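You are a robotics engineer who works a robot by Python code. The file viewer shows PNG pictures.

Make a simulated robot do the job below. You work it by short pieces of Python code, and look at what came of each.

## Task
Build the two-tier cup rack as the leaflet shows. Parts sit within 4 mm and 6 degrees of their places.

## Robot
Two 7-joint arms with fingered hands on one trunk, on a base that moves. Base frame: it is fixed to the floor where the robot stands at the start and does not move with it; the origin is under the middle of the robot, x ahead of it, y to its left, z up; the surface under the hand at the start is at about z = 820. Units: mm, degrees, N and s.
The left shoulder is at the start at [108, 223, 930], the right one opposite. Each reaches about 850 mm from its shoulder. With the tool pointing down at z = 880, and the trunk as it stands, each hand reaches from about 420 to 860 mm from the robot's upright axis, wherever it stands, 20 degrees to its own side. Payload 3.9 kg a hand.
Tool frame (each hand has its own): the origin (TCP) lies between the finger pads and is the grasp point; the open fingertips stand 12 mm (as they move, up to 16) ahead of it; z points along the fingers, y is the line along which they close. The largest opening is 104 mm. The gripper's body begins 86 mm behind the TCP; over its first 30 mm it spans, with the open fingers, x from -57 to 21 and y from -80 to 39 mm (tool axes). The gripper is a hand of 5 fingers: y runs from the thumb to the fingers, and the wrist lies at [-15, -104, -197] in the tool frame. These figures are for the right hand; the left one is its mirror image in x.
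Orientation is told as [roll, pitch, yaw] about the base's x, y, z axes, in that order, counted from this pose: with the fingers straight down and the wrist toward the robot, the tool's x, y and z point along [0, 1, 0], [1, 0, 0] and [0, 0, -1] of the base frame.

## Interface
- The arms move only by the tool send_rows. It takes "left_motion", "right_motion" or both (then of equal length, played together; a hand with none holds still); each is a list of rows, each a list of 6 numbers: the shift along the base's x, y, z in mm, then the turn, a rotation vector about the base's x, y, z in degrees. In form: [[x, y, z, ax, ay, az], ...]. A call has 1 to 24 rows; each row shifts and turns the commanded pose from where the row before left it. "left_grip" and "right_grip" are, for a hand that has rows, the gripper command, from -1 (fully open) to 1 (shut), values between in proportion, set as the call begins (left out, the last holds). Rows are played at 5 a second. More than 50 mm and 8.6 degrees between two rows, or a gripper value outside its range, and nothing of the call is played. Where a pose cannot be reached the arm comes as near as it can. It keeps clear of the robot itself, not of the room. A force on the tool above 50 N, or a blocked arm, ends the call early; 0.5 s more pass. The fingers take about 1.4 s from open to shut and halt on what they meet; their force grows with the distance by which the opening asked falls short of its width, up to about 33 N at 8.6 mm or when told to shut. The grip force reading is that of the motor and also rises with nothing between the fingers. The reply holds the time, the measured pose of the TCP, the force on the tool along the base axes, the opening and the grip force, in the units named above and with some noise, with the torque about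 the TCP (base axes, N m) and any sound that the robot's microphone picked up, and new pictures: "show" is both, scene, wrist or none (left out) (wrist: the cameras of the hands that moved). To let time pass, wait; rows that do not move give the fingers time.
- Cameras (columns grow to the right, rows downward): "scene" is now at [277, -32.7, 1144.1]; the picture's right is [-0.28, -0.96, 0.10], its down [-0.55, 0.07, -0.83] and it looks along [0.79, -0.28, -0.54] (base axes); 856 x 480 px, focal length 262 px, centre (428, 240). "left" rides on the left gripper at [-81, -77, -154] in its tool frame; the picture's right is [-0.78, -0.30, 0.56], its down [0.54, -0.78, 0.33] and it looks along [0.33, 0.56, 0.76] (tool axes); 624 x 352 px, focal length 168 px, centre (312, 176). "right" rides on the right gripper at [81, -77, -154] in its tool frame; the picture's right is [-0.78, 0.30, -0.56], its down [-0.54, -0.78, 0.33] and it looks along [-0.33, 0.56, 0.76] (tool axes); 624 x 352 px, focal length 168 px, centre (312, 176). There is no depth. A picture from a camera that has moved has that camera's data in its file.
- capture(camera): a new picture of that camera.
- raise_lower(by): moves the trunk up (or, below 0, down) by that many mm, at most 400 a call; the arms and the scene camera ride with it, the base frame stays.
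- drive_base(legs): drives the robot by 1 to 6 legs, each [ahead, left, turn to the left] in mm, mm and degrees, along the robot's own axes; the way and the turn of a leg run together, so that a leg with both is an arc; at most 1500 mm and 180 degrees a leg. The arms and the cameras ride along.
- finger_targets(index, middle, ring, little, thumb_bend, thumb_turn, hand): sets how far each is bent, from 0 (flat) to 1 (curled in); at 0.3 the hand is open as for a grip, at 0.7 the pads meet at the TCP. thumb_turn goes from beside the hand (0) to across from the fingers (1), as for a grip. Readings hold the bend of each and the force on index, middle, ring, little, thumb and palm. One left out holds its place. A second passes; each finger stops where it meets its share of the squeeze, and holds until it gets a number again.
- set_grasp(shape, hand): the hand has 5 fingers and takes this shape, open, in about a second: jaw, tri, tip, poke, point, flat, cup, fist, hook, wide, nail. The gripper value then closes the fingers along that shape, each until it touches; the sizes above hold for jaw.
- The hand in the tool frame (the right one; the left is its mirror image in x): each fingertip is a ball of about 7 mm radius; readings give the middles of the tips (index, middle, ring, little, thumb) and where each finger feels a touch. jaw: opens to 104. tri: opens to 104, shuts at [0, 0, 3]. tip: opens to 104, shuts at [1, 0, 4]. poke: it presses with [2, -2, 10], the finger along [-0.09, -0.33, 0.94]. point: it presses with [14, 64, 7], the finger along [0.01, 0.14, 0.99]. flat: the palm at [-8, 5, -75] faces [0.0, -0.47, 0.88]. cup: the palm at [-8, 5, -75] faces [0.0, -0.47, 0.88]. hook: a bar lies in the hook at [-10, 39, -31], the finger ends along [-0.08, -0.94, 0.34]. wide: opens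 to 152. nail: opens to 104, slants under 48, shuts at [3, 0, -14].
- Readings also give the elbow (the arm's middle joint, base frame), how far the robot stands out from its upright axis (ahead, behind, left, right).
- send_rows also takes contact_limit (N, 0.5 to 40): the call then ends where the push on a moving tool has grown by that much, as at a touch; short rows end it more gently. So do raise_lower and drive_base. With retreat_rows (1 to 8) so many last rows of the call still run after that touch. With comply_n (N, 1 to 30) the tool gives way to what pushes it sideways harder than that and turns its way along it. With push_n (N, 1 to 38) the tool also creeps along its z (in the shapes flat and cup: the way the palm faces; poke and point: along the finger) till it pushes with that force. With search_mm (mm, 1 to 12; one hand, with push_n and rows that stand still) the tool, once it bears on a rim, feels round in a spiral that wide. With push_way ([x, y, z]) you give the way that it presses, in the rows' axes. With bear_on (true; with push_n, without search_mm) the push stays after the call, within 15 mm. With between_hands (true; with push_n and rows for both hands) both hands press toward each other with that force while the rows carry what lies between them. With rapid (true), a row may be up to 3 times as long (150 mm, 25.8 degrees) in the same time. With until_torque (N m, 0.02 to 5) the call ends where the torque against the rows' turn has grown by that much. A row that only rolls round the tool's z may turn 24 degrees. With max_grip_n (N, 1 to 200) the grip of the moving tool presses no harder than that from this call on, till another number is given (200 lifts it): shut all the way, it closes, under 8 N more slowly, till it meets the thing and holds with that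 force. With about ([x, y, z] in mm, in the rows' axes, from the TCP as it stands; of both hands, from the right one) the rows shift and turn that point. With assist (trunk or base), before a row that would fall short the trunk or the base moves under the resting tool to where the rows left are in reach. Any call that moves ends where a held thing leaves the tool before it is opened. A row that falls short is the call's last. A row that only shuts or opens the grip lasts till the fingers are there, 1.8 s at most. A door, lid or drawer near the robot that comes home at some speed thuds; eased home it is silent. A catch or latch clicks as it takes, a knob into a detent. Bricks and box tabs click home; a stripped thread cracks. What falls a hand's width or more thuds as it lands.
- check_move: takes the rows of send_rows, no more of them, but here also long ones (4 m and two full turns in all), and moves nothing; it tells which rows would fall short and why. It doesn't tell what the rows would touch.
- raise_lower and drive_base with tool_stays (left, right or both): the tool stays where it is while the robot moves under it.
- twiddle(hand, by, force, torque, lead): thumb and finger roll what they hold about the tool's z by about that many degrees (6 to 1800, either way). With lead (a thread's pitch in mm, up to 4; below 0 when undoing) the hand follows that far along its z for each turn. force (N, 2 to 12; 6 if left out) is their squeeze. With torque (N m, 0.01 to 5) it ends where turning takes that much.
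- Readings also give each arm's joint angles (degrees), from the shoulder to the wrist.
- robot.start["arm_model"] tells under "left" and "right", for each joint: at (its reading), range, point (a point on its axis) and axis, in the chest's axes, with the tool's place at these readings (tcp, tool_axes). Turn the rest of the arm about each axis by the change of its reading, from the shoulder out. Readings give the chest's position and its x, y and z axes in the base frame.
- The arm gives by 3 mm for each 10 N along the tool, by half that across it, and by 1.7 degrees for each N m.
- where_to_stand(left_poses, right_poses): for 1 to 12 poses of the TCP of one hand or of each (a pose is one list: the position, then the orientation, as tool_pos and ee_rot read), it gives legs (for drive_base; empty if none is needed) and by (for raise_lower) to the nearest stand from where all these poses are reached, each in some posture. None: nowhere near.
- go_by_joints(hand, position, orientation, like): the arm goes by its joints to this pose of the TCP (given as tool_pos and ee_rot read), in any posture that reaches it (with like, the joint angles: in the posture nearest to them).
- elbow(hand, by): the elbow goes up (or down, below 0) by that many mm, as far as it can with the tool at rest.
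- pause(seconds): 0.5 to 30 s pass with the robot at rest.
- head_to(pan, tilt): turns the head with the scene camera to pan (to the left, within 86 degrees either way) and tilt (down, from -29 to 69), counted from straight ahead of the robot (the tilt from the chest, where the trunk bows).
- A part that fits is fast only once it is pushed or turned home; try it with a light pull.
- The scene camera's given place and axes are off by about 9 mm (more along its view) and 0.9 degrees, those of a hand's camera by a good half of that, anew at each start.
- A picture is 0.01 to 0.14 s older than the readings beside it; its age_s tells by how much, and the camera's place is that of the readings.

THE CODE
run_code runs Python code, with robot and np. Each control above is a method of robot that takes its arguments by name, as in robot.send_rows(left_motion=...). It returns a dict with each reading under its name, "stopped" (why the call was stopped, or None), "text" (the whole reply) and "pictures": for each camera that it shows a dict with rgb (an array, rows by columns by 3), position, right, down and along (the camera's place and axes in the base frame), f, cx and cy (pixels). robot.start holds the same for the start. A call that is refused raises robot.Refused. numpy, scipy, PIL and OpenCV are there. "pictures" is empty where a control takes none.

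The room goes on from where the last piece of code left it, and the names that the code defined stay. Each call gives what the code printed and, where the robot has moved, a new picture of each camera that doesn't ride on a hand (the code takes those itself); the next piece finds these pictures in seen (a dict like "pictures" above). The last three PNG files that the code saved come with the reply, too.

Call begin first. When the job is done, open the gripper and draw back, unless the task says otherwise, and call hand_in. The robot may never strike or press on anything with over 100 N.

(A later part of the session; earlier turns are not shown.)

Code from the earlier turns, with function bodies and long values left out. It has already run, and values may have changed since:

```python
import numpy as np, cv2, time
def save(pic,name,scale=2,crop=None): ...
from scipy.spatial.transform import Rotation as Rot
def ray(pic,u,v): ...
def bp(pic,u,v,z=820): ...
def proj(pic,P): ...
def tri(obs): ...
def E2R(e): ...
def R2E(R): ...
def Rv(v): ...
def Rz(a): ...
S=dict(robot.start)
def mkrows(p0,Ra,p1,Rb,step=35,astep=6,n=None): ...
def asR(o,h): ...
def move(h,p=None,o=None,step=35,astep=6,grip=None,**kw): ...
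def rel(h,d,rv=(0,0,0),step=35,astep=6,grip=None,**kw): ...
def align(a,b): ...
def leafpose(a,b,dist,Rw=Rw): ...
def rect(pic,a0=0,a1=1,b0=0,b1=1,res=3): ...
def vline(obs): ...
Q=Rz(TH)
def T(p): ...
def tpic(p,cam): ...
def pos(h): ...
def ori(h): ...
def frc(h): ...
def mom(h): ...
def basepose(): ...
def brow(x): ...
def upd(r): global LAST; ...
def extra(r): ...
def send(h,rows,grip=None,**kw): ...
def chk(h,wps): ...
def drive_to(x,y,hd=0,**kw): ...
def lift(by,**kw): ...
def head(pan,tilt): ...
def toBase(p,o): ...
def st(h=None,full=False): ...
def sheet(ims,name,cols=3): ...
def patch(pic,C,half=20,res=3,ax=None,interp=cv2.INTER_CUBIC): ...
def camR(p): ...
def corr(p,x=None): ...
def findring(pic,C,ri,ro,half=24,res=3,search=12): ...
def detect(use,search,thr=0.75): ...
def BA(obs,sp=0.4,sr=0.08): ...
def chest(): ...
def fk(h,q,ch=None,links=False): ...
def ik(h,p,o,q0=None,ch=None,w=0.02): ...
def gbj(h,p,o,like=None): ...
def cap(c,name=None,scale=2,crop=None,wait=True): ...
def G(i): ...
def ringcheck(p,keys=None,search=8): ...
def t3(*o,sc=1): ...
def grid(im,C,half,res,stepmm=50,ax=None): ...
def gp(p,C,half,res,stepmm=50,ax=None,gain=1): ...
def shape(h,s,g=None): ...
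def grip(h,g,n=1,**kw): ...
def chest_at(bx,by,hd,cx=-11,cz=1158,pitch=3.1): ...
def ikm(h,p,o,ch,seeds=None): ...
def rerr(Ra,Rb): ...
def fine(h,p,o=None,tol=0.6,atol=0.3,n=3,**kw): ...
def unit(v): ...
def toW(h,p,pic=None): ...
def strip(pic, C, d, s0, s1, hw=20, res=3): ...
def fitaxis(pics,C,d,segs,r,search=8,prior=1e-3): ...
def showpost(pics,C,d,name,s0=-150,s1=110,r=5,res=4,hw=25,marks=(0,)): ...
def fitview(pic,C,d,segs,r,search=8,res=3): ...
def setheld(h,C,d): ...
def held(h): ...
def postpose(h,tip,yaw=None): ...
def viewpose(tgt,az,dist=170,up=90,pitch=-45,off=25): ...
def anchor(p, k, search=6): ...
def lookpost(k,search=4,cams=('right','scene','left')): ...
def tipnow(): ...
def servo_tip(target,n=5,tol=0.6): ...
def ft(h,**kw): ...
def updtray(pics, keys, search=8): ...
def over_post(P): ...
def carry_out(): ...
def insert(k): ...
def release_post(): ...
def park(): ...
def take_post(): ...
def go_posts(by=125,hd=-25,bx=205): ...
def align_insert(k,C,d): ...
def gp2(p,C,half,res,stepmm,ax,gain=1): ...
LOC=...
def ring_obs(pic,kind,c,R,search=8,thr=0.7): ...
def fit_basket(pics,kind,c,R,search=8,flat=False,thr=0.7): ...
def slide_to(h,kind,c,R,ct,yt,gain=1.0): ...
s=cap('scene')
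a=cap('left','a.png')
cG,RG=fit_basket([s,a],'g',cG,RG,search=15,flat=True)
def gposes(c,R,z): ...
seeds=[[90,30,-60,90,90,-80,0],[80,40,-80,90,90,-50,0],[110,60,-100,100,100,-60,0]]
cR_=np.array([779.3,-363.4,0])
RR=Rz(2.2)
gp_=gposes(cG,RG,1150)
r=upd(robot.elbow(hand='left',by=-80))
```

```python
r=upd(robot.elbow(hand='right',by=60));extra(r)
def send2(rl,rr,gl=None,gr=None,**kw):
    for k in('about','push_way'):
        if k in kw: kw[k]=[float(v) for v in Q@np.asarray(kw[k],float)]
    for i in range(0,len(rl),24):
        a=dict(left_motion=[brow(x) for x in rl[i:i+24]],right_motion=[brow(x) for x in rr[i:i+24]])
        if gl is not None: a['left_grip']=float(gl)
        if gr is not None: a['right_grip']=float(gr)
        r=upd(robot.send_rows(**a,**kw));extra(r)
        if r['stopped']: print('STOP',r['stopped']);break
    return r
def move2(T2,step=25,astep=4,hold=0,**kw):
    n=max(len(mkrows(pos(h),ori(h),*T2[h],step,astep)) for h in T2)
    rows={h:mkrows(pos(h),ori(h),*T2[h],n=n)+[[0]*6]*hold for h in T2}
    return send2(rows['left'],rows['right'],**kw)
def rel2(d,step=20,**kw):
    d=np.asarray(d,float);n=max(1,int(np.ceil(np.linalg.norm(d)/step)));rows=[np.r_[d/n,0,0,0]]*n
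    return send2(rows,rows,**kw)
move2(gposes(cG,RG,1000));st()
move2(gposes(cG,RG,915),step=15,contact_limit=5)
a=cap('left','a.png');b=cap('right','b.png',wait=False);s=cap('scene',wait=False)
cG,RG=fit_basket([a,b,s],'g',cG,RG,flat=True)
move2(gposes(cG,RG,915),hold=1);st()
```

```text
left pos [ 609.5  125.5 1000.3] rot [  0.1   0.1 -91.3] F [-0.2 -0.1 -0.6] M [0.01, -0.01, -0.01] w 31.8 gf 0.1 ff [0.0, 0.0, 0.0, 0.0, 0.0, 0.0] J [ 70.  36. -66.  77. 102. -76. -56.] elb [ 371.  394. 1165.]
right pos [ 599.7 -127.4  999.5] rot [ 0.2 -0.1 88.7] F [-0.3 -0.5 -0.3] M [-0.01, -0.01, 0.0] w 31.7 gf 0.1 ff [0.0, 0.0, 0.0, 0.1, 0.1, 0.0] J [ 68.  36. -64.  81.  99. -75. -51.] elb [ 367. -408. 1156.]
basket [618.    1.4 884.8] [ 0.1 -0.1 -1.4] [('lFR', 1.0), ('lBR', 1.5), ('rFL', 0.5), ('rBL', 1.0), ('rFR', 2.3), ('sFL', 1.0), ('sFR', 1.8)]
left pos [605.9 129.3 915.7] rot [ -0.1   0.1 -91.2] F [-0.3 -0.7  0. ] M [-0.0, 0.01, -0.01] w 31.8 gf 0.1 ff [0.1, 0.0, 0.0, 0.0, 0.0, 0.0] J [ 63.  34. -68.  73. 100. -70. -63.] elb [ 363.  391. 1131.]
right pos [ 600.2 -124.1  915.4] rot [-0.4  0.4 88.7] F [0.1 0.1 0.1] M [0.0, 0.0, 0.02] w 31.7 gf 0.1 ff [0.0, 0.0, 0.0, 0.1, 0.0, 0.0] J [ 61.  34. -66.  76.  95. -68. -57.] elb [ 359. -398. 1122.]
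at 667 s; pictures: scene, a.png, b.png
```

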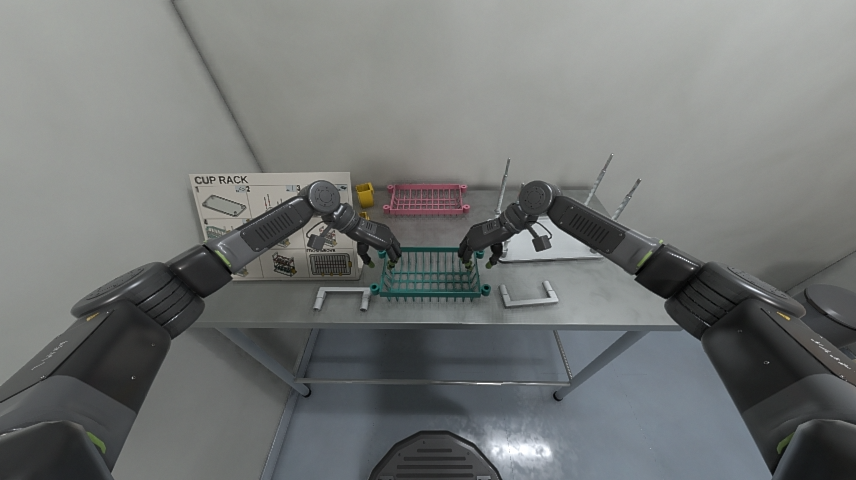

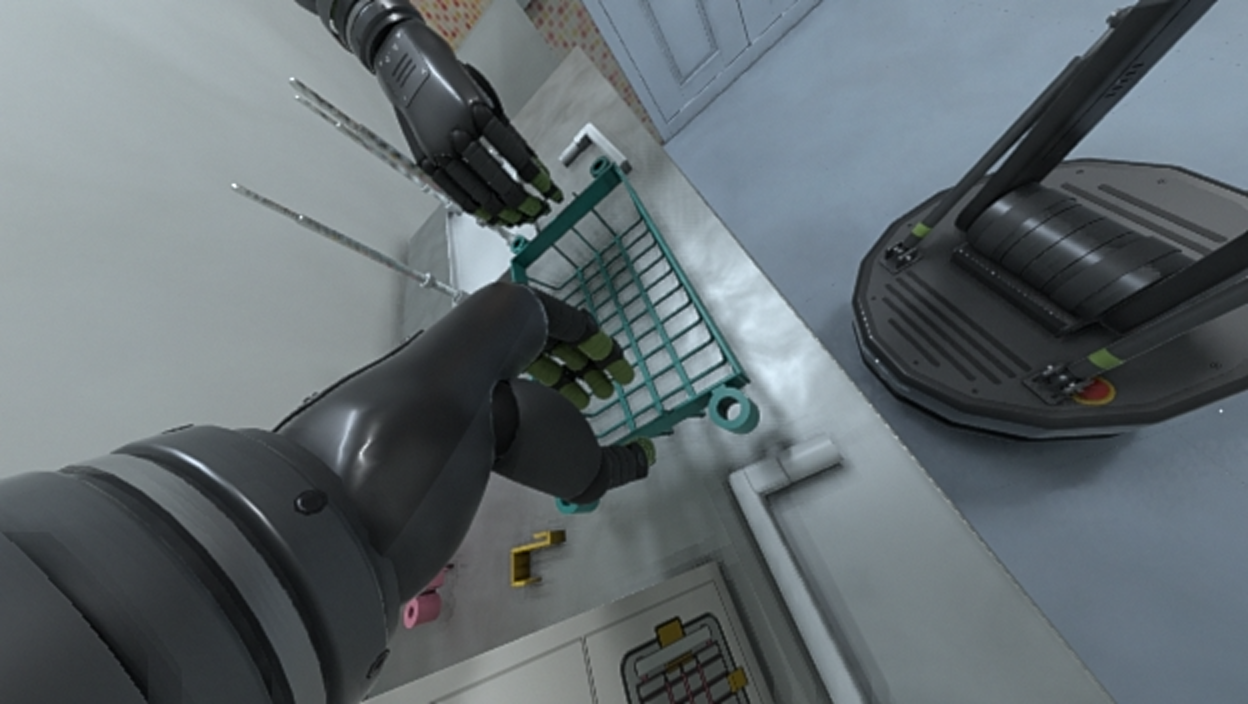

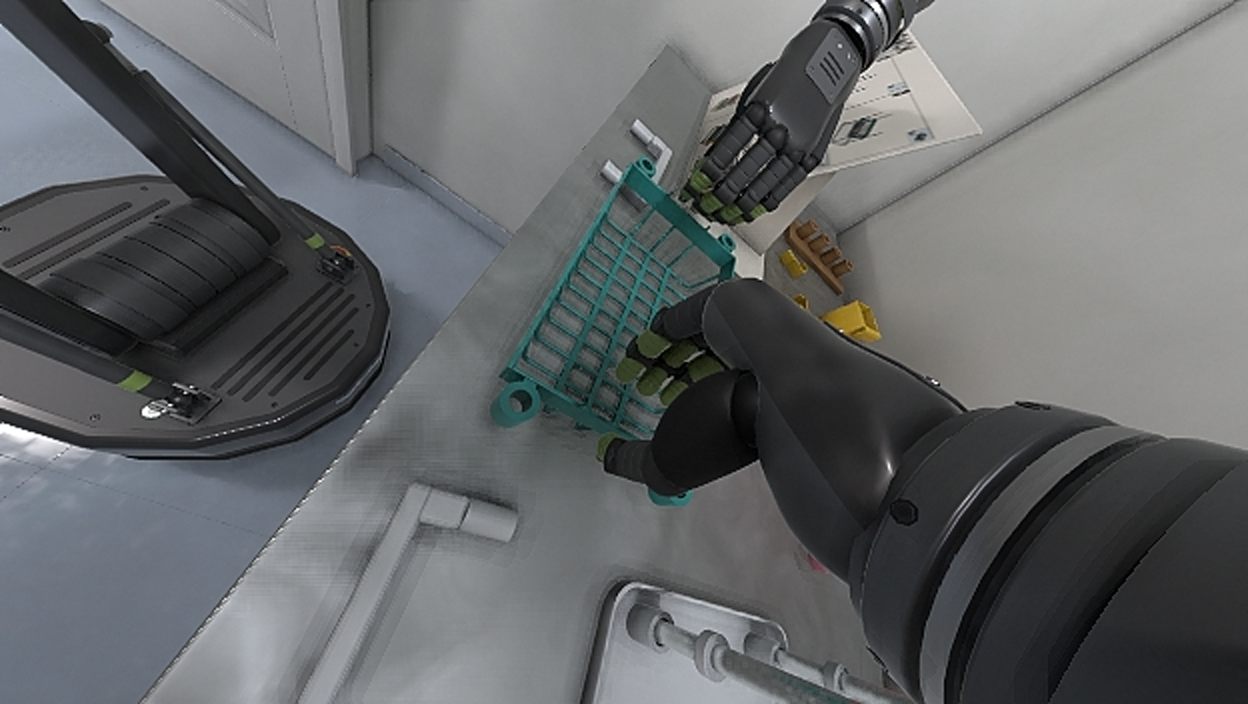

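```python
rel2([0,0,-37.5],step=5,contact_limit=3);st()
send2([[0]*6],[[0]*6],1,1,max_grip_n=25);send2([[0]*6]*3,[[0]*6]*3);st(full=True)
BH={}
def mid(): return (pos('left')+pos('right'))/2
def midR():
    v=pos('left')-pos('right');return Rz(np.degrees(np.arctan2(v[1],v[0]))-90)@Rv([np.degrees(np.arctan2(v[2],np.hypot(v[0],v[1]))),0,0])
def setB(c,R): BH['c']=midR().T@(c-mid());BH['R']=midR().T@R
def getB(): return mid()+midR()@BH['c'],midR()@BH['R']
setB(cG,RG)
rel2([0,0,25],step=4);st(full=True)
def lookB(kind,search=8,names=None):
    a=cap('left');b=cap('right',wait=False);s=cap('scene',wait=False)
    c,R=getB();print('model',c,Rot.from_matrix(R).as_euler('xyz',degrees=True))
    c,R=fit_basket([a,b,s],kind,c,R,search);setB(c,R)
    if names: save(a,names[0]);save(b,names[1])
    return c,R,(a,b,s)
c,R,V=lookB('g',names=('a.png','b.png'));print(S['left_mean force'],S['right_mean force'])
```

```text
left pos [605.8 128.8 877.1] rot [ -0.1   0.1 -91.2] F [-0.8 -0.2 -0.9] M [-0.0, 0.04, 0.01] w 31.8 gf 0.1 ff [0.1, 0.1, 0.1, 0.0, 0.1, 0.1] J [ 60.  33. -68.  69.  98. -67. -67.] elb [ 359.  378. 1114.]
right pos [ 600.  -123.8  876.6] rot [-0.4  0.4 88.7] F [ 0.6 -0.4 -0.1] M [0.01, -0.01, 0.01] w 31.7 gf 0.0 ff [0.0, 0.1, 0.0, 0.0, 0.0, 0.1] J [ 58.  32. -68.  72.  95. -65. -61.] elb [ 356. -387. 1108.]
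left pos [605.7 128.4 877.6] rot [  0.    0.1 -91.3] F [ 0.  -0.7  0.1] M [0.03, -0.02, -0.13] w 1.0 gf 25.1 ff [13.2, 5.6, 3.1, 2.3, 22.8, 0.0] J [ 60.  33. -68.  69.  98. -67. -67.] elb [ 359.  382. 1112.]
   tips [[-9.6, 6.1, 3.2], [11.4, 7.1, 2.1], [27.4, 6.7, -0.6], [42.5, 6.1, -12.1], [-0.7, -6.2, 2.1]] bend [0.7, 0.7, 0.7, 0.71, 0.71, 1.0] [('left_touch', [[-9.6, 1.6, 3.0], [10.8, 2.0, 3.3], [26.7, 2.0, -0.6], [42.9, 2.6, -12.6], [-1.0, -1.0, 1.6]])]
right pos [ 599.9 -123.4  876.6] rot [-0.3  0.4 89.1] F [-0.9  1.4  0.1] M [-0.03, 0.01, 0.19] w 0.0 gf 25.0 ff [14.7, 3.9, 3.3, 3.8, 24.2, 0.0] J [ 58.  32. -68.  72.  95. -65. -62.] elb [ 355. -385. 1108.]
   tips [[6.8, 4.5, 3.9], [-11.3, 4.7, 2.9], [-27.2, 4.4, -0.6], [-42.7, 4.4, -11.7], [-0.8, -7.2, 3.1]] bend [0.7, 0.71, 0.71, 0.71, 0.7, 1.0] [('right_touch', [[7.0, 0.0, 3.3], [-11.5, -0.3, 3.0], [-27.1, 0.0, 0.1], [-42.9, -0.5, -12.4], [-0.2, -3.3, 3.3]])]
left pos [605.6 129.6 902.7] rot [ -0.2   0.2 -91.4] F [-0.2 -2.1 -1.3] M [0.03, -0.01, -0.24] w 1.2 gf 24.8 ff [11.5, 6.4, 3.6, 2.6, 22.3, 0.1] J [ 63.  34. -70.  72. 100. -68. -64.] elb [ 362.  388. 1127.]
   tips [[-6.5, 6.1, 3.3], [11.4, 7.1, 2.1], [27.4, 6.7, -0.6], [42.4, 8.3, -12.8], [-0.1, -4.6, 2.4]] bend [0.7, 0.7, 0.7, 0.71, 0.71, 1.0] [('left_touch', [[-7.0, 1.8, 3.2], [11.0, 1.7, 3.5], [26.8, 1.5, 0.2], [43.0, 2.3, -12.6], [-0.8, -1.2, 2.1]])]
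right pos [ 599.8 -122.4  902.5] rot [-0.4  0.5 89.1] F [ 0.   2.1 -1. ] M [-0.03, -0.0, 0.24] w 0.0 gf 24.5 ff [14.5, 3.7, 3.1, 4.6, 24.4, 0.0] J [ 60.  34. -67.  75.  95. -67. -59.] elb [ 358. -391. 1114.]
   tips [[6.8, 4.5, 3.9], [-12.8, 5.0, 2.7], [-27.2, 4.4, -0.6], [-43.2, 4.4, -10.4], [-0.8, -7.2, 3.1]] bend [0.7, 0.71, 0.71, 0.71, 0.7, 1.0] [('right_touch', [[6.9, -0.3, 4.1], [-12.0, 0.1, 3.3], [-26.8, -0.3, 0.1], [-42.5, 0.0, -11.4], [0.0, -3.0, 2.6]])]
model [618.1   2.6 910.1] [-0.1 -0.1 -1.4]
basket [618.3   1.  911. ] [ 0.2  0.1 -1.4] [('lBL', 2.2), ('lFR', 1.4), ('lBR', 1.3), ('rFL', 0.2), ('rBL', 1.4), ('rFR', 1.2), ('rBR', 1.2), ('sFL', 0.7), ('sFR', 1.0)]
[-0.47, -0.75, -0.48] [0.41, 1.08, -0.94]
at 674 s; pictures: scene, a.png, b.png
```

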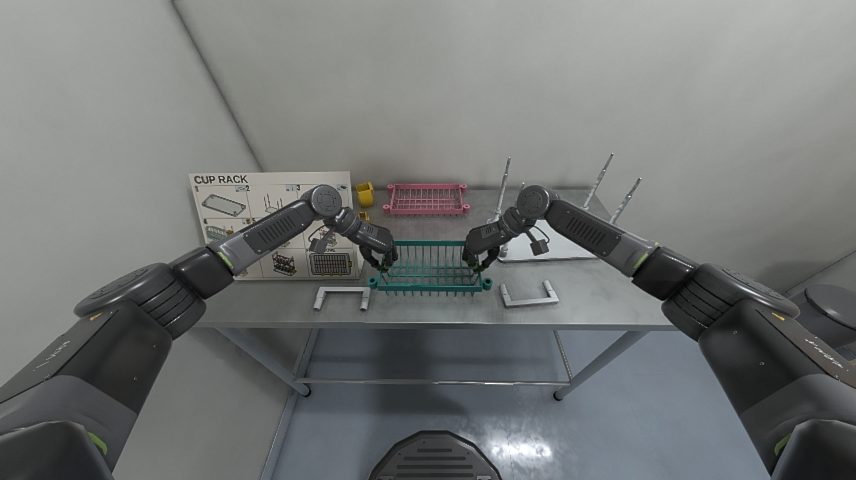

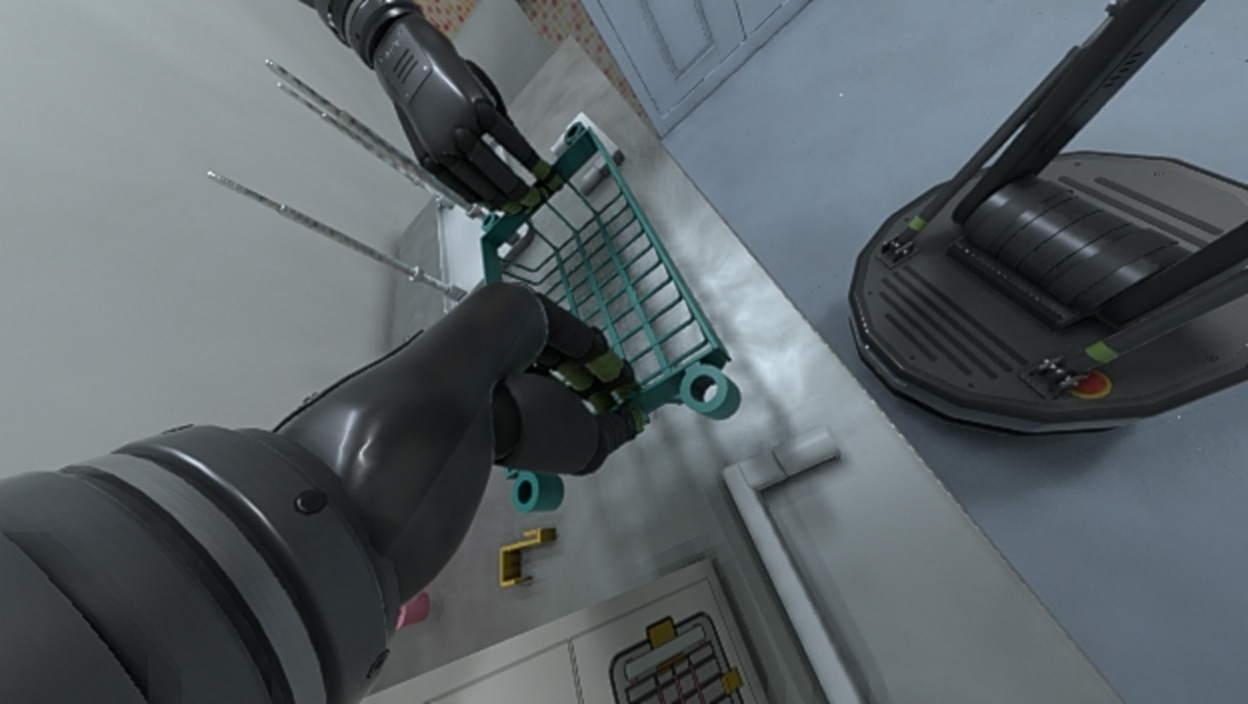

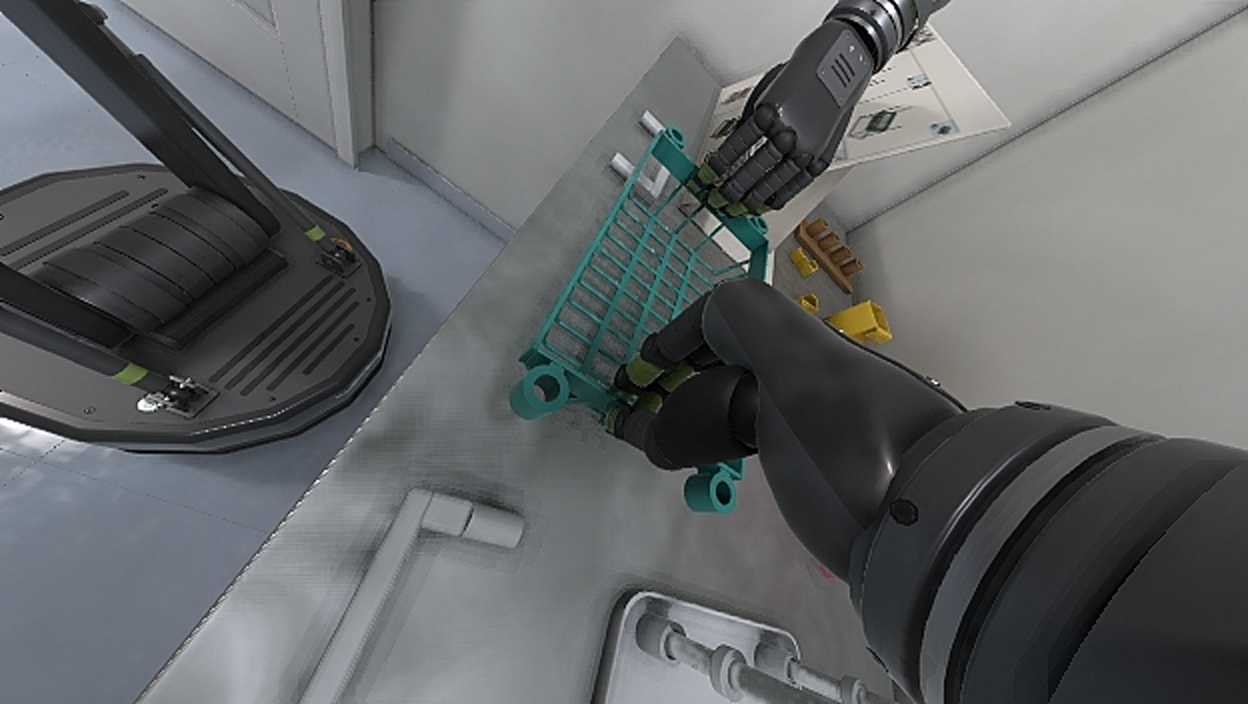

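```python
rel2([0,0,265],step=20);st()
c,R,V=lookB('g')
drive_to(110,-363,0);st()
drive_to(190,-363,0);st()
head(0,35)
c,R,V=lookB('g')
```

```text
left pos [ 607.1  129.2 1166.9] rot [ -0.2   0.  -91.2] F [-0.   0.4 -0.5] M [0.03, 0.02, -0.19] w 1.1 gf 24.8 ff [9.8, 6.2, 3.4, 1.9, 21.6, 0.0] J [ 87.  34. -62.  75. 109. -90. -47.] elb [ 392.  385. 1244.]
right pos [ 601.5 -122.  1166.8] rot [-0.1  0.3 88.7] F [-0.1  0.3 -0.3] M [-0.02, 0.0, 0.28] w 0.0 gf 25.2 ff [12.7, 3.5, 2.6, 5.9, 24.7, 0.1] J [ 85.  33. -60.  78. 105. -89. -42.] elb [ 391. -393. 1240.]
model [ 619.6    0.8 1175.2] [ 0.2  0.1 -1.4]
basket [ 619.7    2.2 1174.7] [-0.3  0.2 -1.3] [('lFL', 1.5), ('lBL', 1.2), ('lFR', 0.6), ('lBR', 0.4), ('rFL', 0.6), ('rBL', 0.9), ('rFR', 0.7), ('rBR', 0.8), ('sFL', 0.4), ('sFR', 0.5), ('sBR', 0.7)]
base [ 114.2 -357.3    0.3]
left pos [ 620.8 -220.5 1165.7] rot [ -0.4   0.3 -91. ] F [ 0.3  1.5 -0.6] M [0.08, -0.04, -0.23] w 1.1 gf 24.9 ff [9.6, 5.9, 3.3, 3.0, 22.3, 0.0] J [ 87.  34. -62.  75. 108. -90. -47.] elb [ 401.   35. 1245.]
right pos [ 617.7 -471.3 1166. ] rot [-0.1  0.2 88.8] F [-0.6 -0.3 -1.4] M [-0.07, -0.01, 0.19] w 0.0 gf 25.3 ff [12.8, 3.2, 2.8, 4.7, 24.0, 0.0] J [ 85.  33. -60.  78. 105. -89. -42.] elb [ 410. -744. 1237.]
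base [ 186.7 -361.4    0. ]
left pos [ 695.  -228.3 1166.5] rot [ -0.1   0.1 -91.3] F [ 0.4 -0.1 -0.5] M [0.04, 0.0, -0.25] w 1.1 gf 25.5 ff [9.8, 5.8, 3.4, 3.1, 22.4, 0.0] J [ 87.  34. -62.  75. 109. -90. -47.] elb [ 482.   30. 1245.]
right pos [ 690.3 -480.9 1167.9] rot [-0.1  0.1 88.7] F [-0.6 -0.5 -1.5] M [-0.07, 0.01, 0.21] w 0.0 gf 25.0 ff [12.9, 3.1, 3.1, 4.8, 24.2, 0.1] J [ 85.  33. -59.  78. 105. -89. -41.] elb [ 481. -751. 1236.]
model [ 709.5 -355.7 1175.1] [-0.7  0.2 -1.2]
basket [ 709.4 -356.3 1175.1] [-0.3 -0.  -1.2] [('lFL', 0.9), ('lBL', 1.1), ('lFR', 0.8), ('lBR', 0.6), ('rFL', 0.2), ('rBL', 1.2), ('rFR', 0.9), ('rBR', 0.9), ('sFL', 0.5), ('sFR', 0.4), ('sBR', 0.3)]
at 685 s; pictures: scene
```

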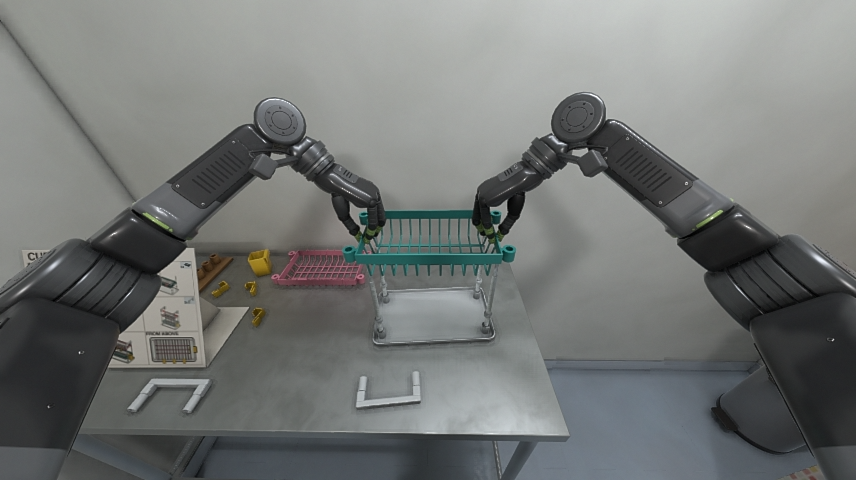

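```python
def moveB(ct,Rt,step=10,astep=1,hold=0,gain=1,**kw):
    c,R=getB();dc=(np.asarray(ct,float)-c)*gain;rv=rerr(R,Rt)*gain
    n=max(1,int(np.ceil(max(np.linalg.norm(dc)/step,np.linalg.norm(rv)/astep))));rows={}
    for h in('left','right'):
        dp=dc+(Rv(rv)-np.eye(3))@(pos(h)-c);rows[h]=[np.r_[dp/n,rv/n]]*n+[[0]*6]*hold
    return send2(rows['left'],rows['right'],**kw)
rackc=np.array([779.3,-363.4]);rackR=Rz(2.2)
moveB([*rackc,1175],rackR);moveB([*rackc,1175],rackR,hold=1)
c,R,V=lookB('g')
moveB([*rackc,1118],rackR,step=6,contact_limit=4);st()
c,R,V=lookB('g')
def showtips(V,c,R,zt=1088,name='a.png',res=8,half=22):
    ims=[]
    for p in V:
        for k in LOC:
            P=np.r_[rackc,zt]+rackR@LOC[k]
            d=unit(P-p['position']);e1=unit(np.cross(d,[0,0,1.]));e2=np.cross(d,e1)
            im=np.clip(patch(p,P+[0,0,8],half,res,(e1,e2)).astype(np.float32)*1.3,0,255).astype(np.uint8)
            def mk(X,col):
                o=p['position'];dd=X-o;t=((P+[0,0,8]-o)@d)/(dd@d);Y=o+dd*t-(P+[0,0,8]);cv2.circle(im,(int((Y@e1+half)*res),int((Y@e2+half)*res)),2,col,-1)
            mk(P,(255,0,0));mk(P-[0,0,20],(255,0,0));mk(c+R@LOC[k],(255,255,0))
            cv2.putText(im,p['cam'][0]+k,(3,14),0,0.5,(255,255,0),1);ims.append(im)
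    sheet(ims,name,4)
showtips(V,c,R);save(V[0],'b.png');save(V[1],'c.png')
```

```text
model [ 779.1 -363.6 1173.6] [-0.1 -0.   2.8]
basket [ 779.6 -362.8 1174.5] [-0.   0.2  2.6] [('lFL', 0.6), ('lBL', 1.1), ('lFR', 1.3), ('lBR', 0.6), ('rFL', 1.1), ('rFR', 2.3), ('rBR', 2.0), ('sFL', 0.8), ('sBL', 0.6), ('sFR', 0.1)]
left pos [ 757.7 -239.3 1107.1] rot [ -0.2   0.2 -87.6] F [ 1.2  0.6 -0.6] M [0.03, 0.01, -0.23] w 1.1 gf 25.0 ff [9.1, 5.5, 3.5, 3.2, 22.7, 0.1] J [ 84.  26. -64.  59. 104. -86. -56.] elb [ 501.  -13. 1228.]
right pos [ 769.8 -488.4 1109.4] rot [-0.5  0.3 92.2] F [-1.1 -1.  -1.3] M [-0.13, 0.01, 0.4] w 0.0 gf 25.1 ff [12.0, 1.7, 2.0, 9.0, 26.3, 0.1] J [ 84.  22. -60.  51. 100. -91. -63.] elb [ 510. -693. 1227.]
model [ 779.8 -363.7 1117.3] [-0.3  0.2  2.5]
basket [ 778.7 -364.3 1117.2] [-0.1 -0.1  2.8] [('lFL', 0.7), ('lBL', 1.2), ('lFR', 1.1), ('lBR', 0.9), ('rFL', 0.6), ('rBL', 1.2), ('rFR', 2.4), ('rBR', 2.1), ('sFL', 0.7), ('sBL', 1.0), ('sFR', 0.2), ('sBR', 1.3)]
at 691 s; pictures: scene, a.png, b.png, c.png
```

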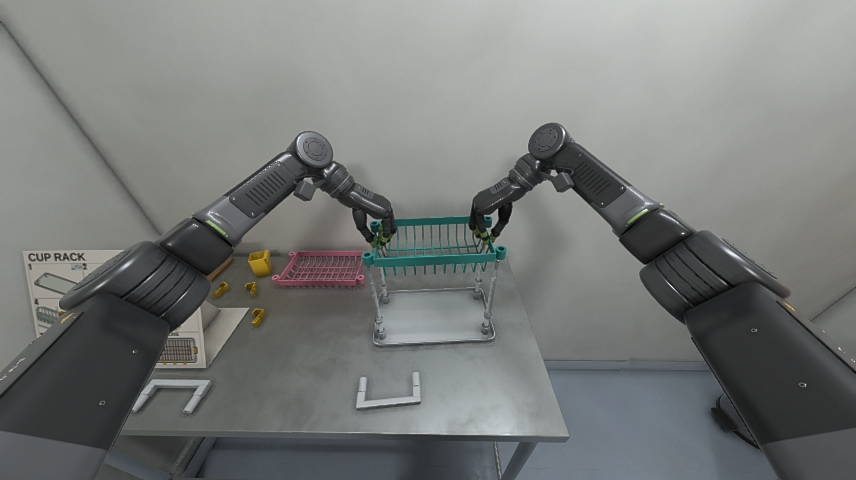

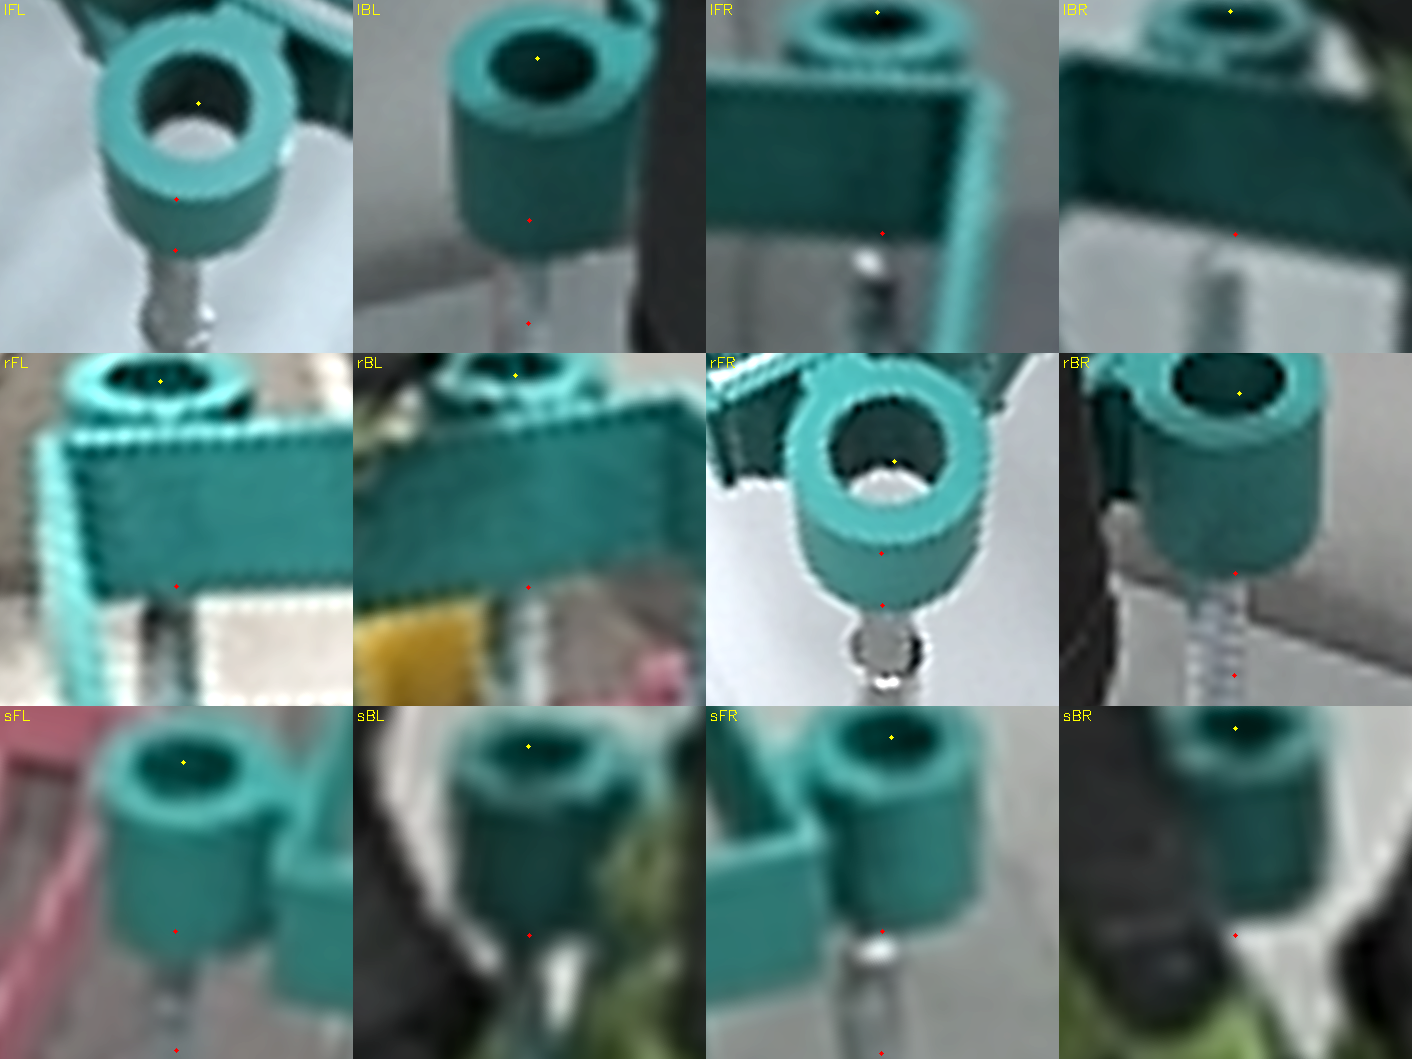

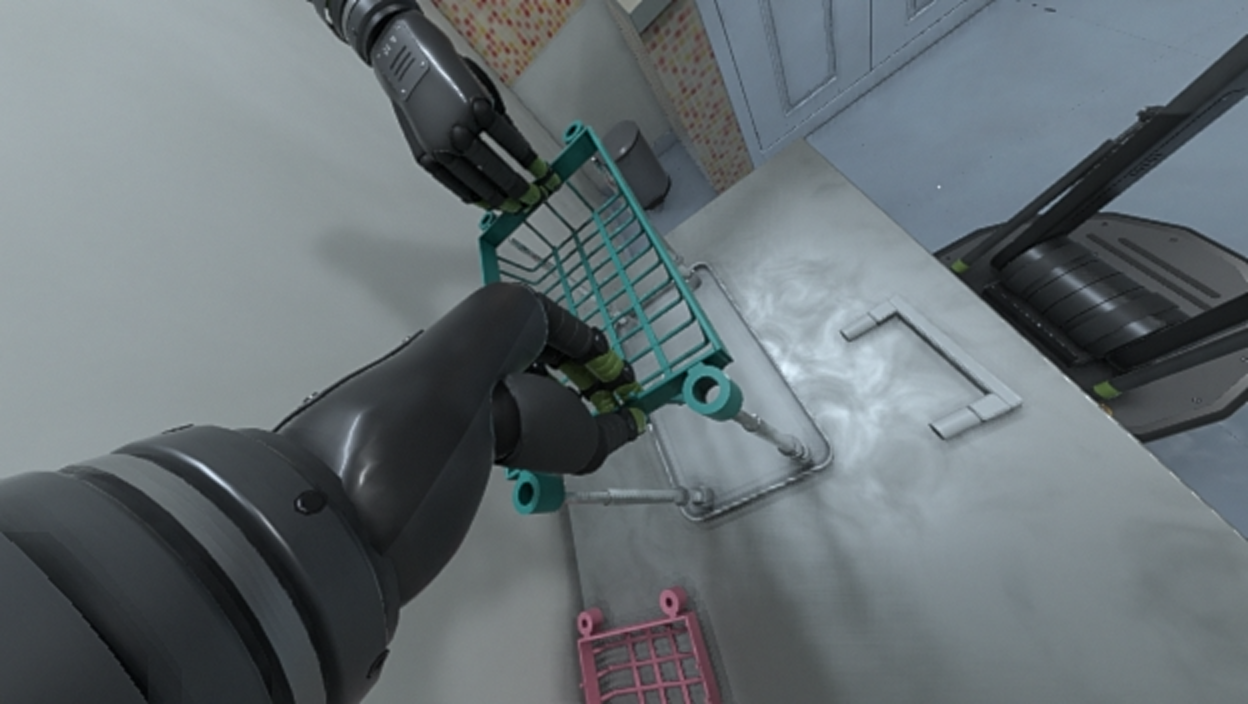

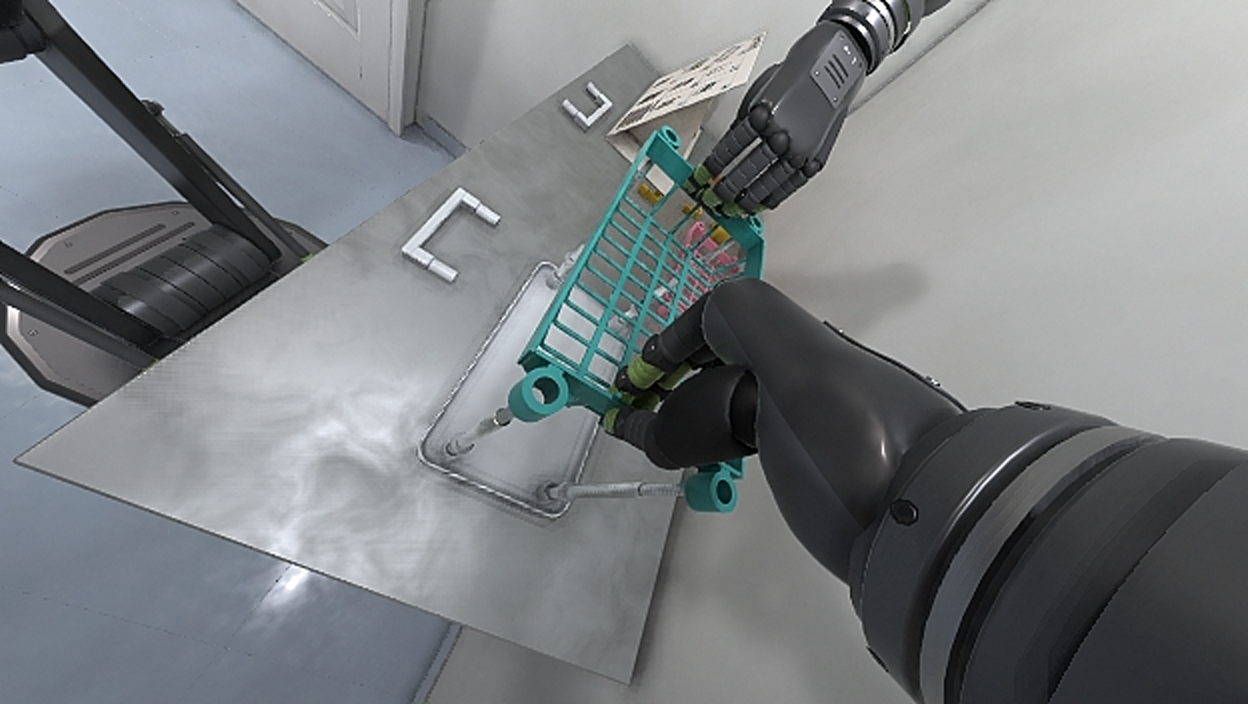

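```python
rackc=np.array([779.5,-362.6]);rackR=Rz(2.1)
moveB([*rackc,1113],rackR,hold=1)
c,R=getB();print(c,Rot.from_matrix(R).as_euler('xyz',degrees=True))
r=rel2([0,0,-36],step=3,contact_limit=3);st()
c,R,V=lookB('g')
showtips(V,c,R,zt=1066)
```

```text
[ 779.4 -363.1 1113.5] [ 0.  -0.1  2.2]
left pos [ 760.4 -235.9 1068.6] rot [ -0.3   0.3 -88.6] F [ 0.6  0.2 -0.5] M [0.02, 0.01, -0.23] w 1.1 gf 24.7 ff [9.6, 5.5, 3.7, 3.3, 22.1, 0.1] J [ 79.  26. -64.  58. 102. -83. -60.] elb [ 494.  -11. 1212.]
right pos [ 770.  -487.7 1068.4] rot [-0.4  0.1 91.3] F [ 0.1  0.6 -0.2] M [-0.08, 0.01, 0.35] w 0.0 gf 25.5 ff [12.5, 1.8, 2.6, 7.9, 24.7, 0.1] J [ 78.  23. -59.  53.  99. -87. -64.] elb [ 503. -695. 1210.]
model [ 780.2 -362.5 1077.4] [ 0.5 -0.1  2.1]
basket [ 779.4 -362.  1077.2] [-0.2  0.1  1.7] [('lFR', 0.2), ('lBR', 0.2), ('rFL', 0.1), ('rBR', 0.4), ('sFR', 0.4)]
at 695 s; pictures: scene, a.png
```

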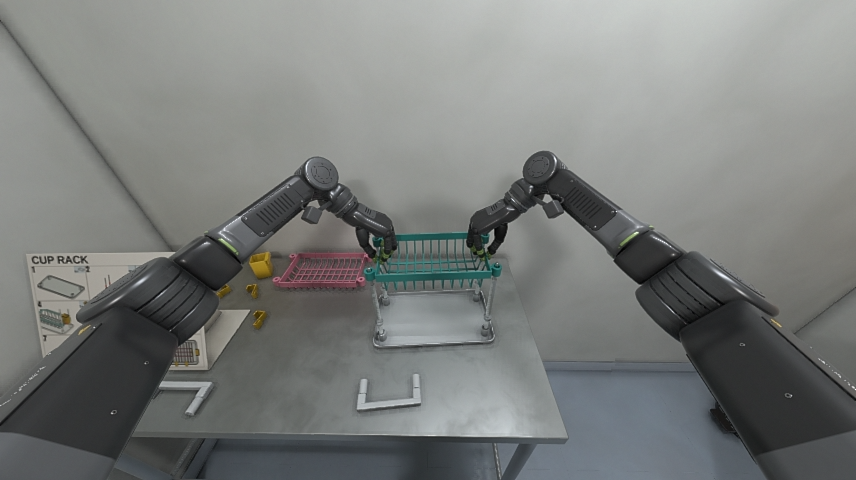

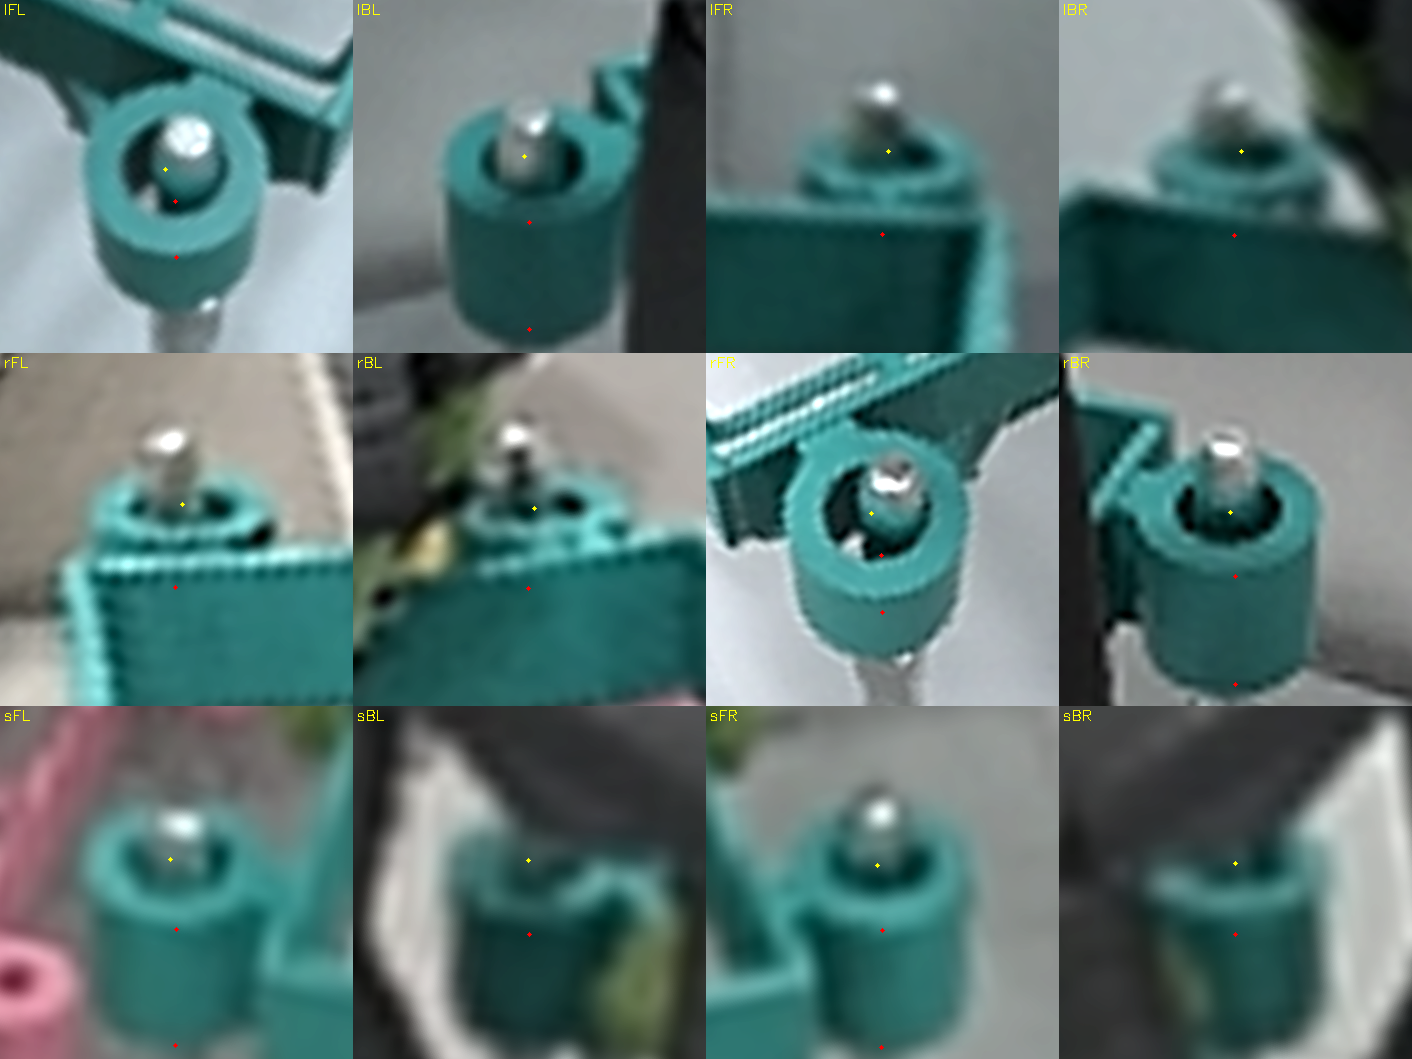

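```python
send2([[-1.0,0,-1,0,0,0.5],[0]*6],[[1.3,0,-1,0,0,0.5],[0]*6]);st()
r=rel2([0,0,-45],step=3,contact_limit=3);st()
c,R=getB();print(c,Rot.from_matrix(R).as_euler('xyz',degrees=True))
V=(cap('left'),cap('right',wait=False),cap('scene',wait=False));showtips(V,c,R,zt=c[2]-10)
```

```text
left pos [ 758.1 -236.6 1067.7] rot [ -0.4   0.3 -88. ] F [ 0.3 -1.7 -0.5] M [0.05, -0.03, -0.26] w 1.1 gf 25.0 ff [10.0, 5.8, 3.7, 3.6, 21.5, 0.0] J [ 79.  26. -64.  59. 102. -83. -59.] elb [ 498.   -9. 1211.]
right pos [ 769.7 -487.8 1068. ] rot [-0.3  0.2 91.8] F [-1.   0.8 -1.1] M [-0.13, -0.02, 0.47] w 0.0 gf 24.8 ff [11.6, 1.4, 2.2, 10.6, 24.3, 0.0] J [ 78.  22. -60.  52.  98. -87. -65.] elb [ 502. -694. 1211.]
left pos [ 758.4 -237.2 1023.2] rot [ -0.4   0.3 -87.8] F [-0.   1.  -0.8] M [0.06, -0.02, -0.23] w 0.3 gf 25.3 ff [10.5, 5.0, 3.6, 3.2, 22.5, 0.0] J [ 74.  26. -64.  58. 100. -80. -61.] elb [ 495.  -10. 1188.]
right pos [ 769.8 -487.7 1023.6] rot [-0.2  0.  91.7] F [-0.3 -0.  -1. ] M [-0.1, -0.0, 0.37] w 0.0 gf 25.2 ff [12.3, 1.5, 3.0, 7.6, 24.9, 0.0] J [ 74.  22. -59.  51.  97. -84. -68.] elb [ 499. -690. 1187.]
[ 778.4 -362.6 1032.1] [-0.4  0.1  2.2]
at 700 s; pictures: scene, a.png
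```

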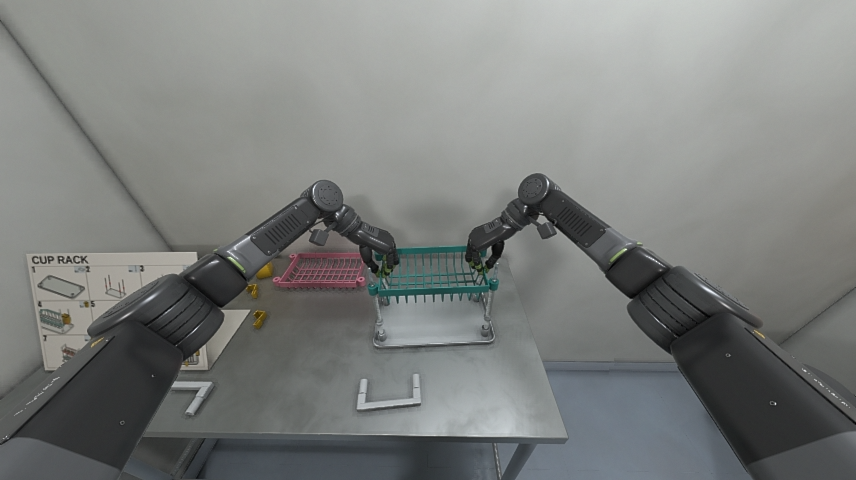

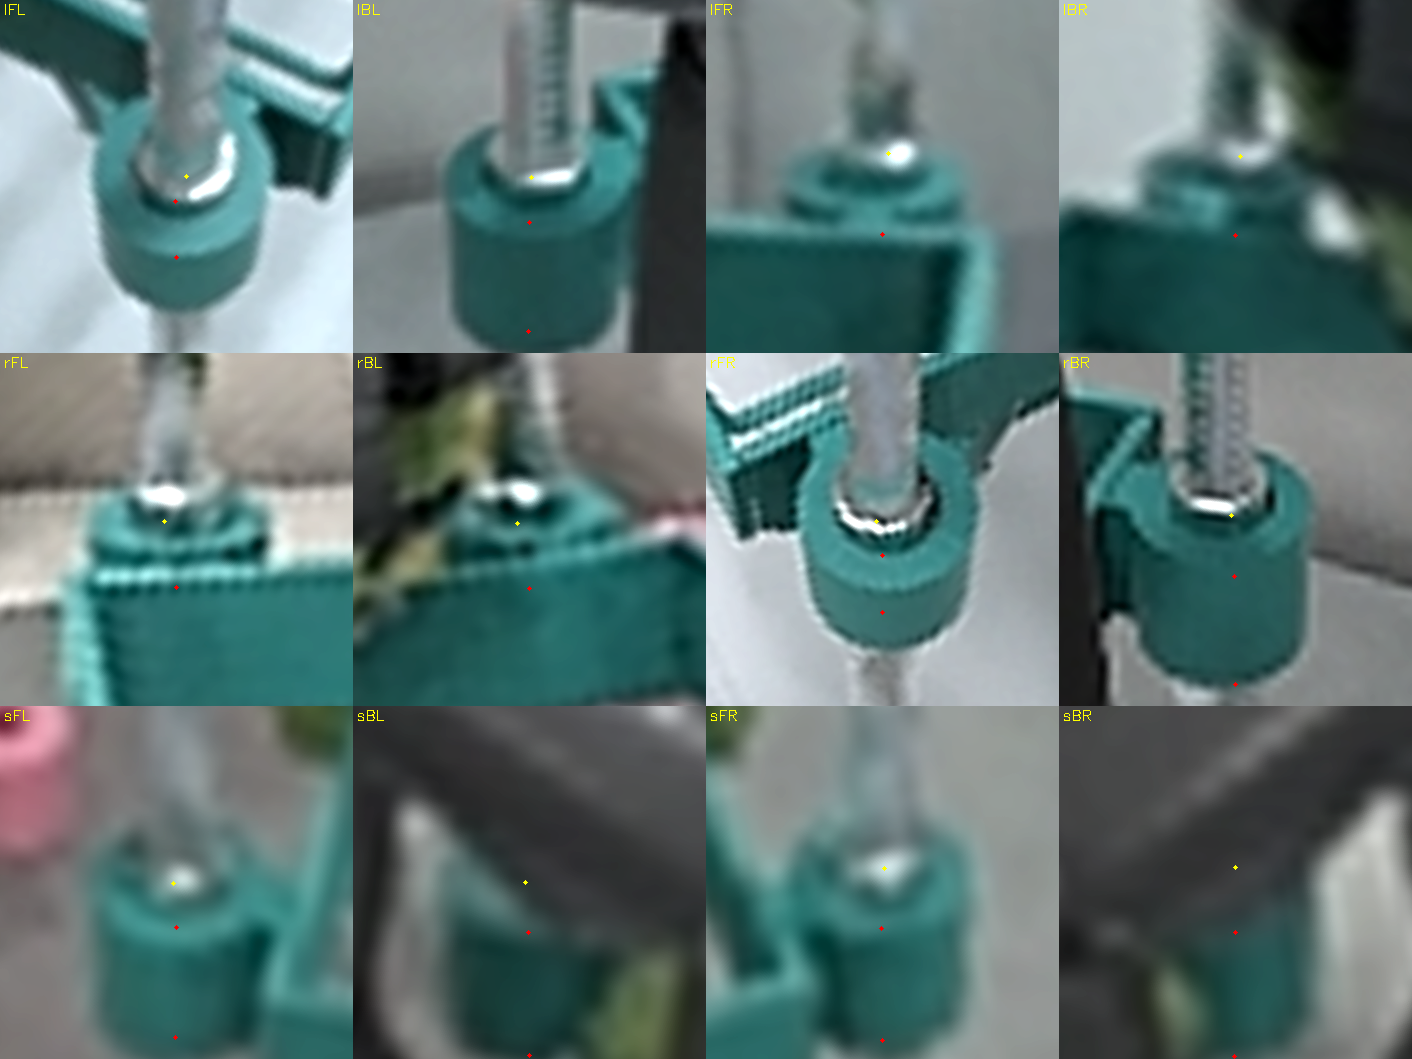

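```python
r=rel2([0,0,-100],step=5,contact_limit=4);st()
print(getB()[0])
if not r['stopped']:
    r=rel2([0,0,-20],step=1.5,contact_limit=5);st()
print(getB()[0])
V=(cap('left','a.png'),cap('right','b.png',wait=False))
```

```text
left pos [ 759.6 -236.2  922.9] rot [ -0.3   0.4 -87.9] F [ 1.5 -1.4  0. ] M [0.04, 0.01, -0.22] w 0.4 gf 25.1 ff [12.6, 6.1, 3.0, 3.6, 24.4, 0.0] J [ 67.  23. -66.  51.  99. -72. -70.] elb [ 486.  -26. 1149.]
right pos [ 770.3 -487.3  922.7] rot [-0.2  0.  91.8] F [-1.4  0.3 -1.6] M [-0.1, -0.0, 0.37] w 0.0 gf 25.2 ff [12.1, 2.5, 2.7, 8.4, 25.3, 0.0] J [ 66.  18. -59.  43.  94. -78. -78.] elb [ 493. -674. 1144.]
[ 779.2 -361.9  931.5]
  >> stopped in row 9 (left hand): the force on the tool changed by as much as was asked; the commanded pose now lies on the row's line, as far along as the tool got
STOP stopped in row 9 (left hand): the force on the tool changed by as much as was asked; the commanded pose now lies on the row's line, as far along as the tool got
left pos [ 760.3 -236.9  914.2] rot [ -0.3   0.4 -88. ] F [ 0.9 -0.9  1.8] M [0.06, 0.01, -0.26] w 0.8 gf 25.0 ff [11.3, 7.0, 2.2, 4.0, 23.9, 0.1] J [ 66.  22. -66.  49.  99. -72. -72.] elb [ 487.  -30. 1144.]
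right pos [ 769.6 -486.9  914.7] rot [-0.2  0.1 91.8] F [-1.7 -0.   1.8] M [-0.12, 0.0, 0.42] w 0.0 gf 25.1 ff [12.4, 2.6, 2.8, 8.3, 25.6, 0.1] J [ 66.  18. -59.  41.  94. -78. -79.] elb [ 494. -670. 1140.]
[ 779.2 -362.1  923.2]
at 707 s; pictures: scene, a.png, b.png
```

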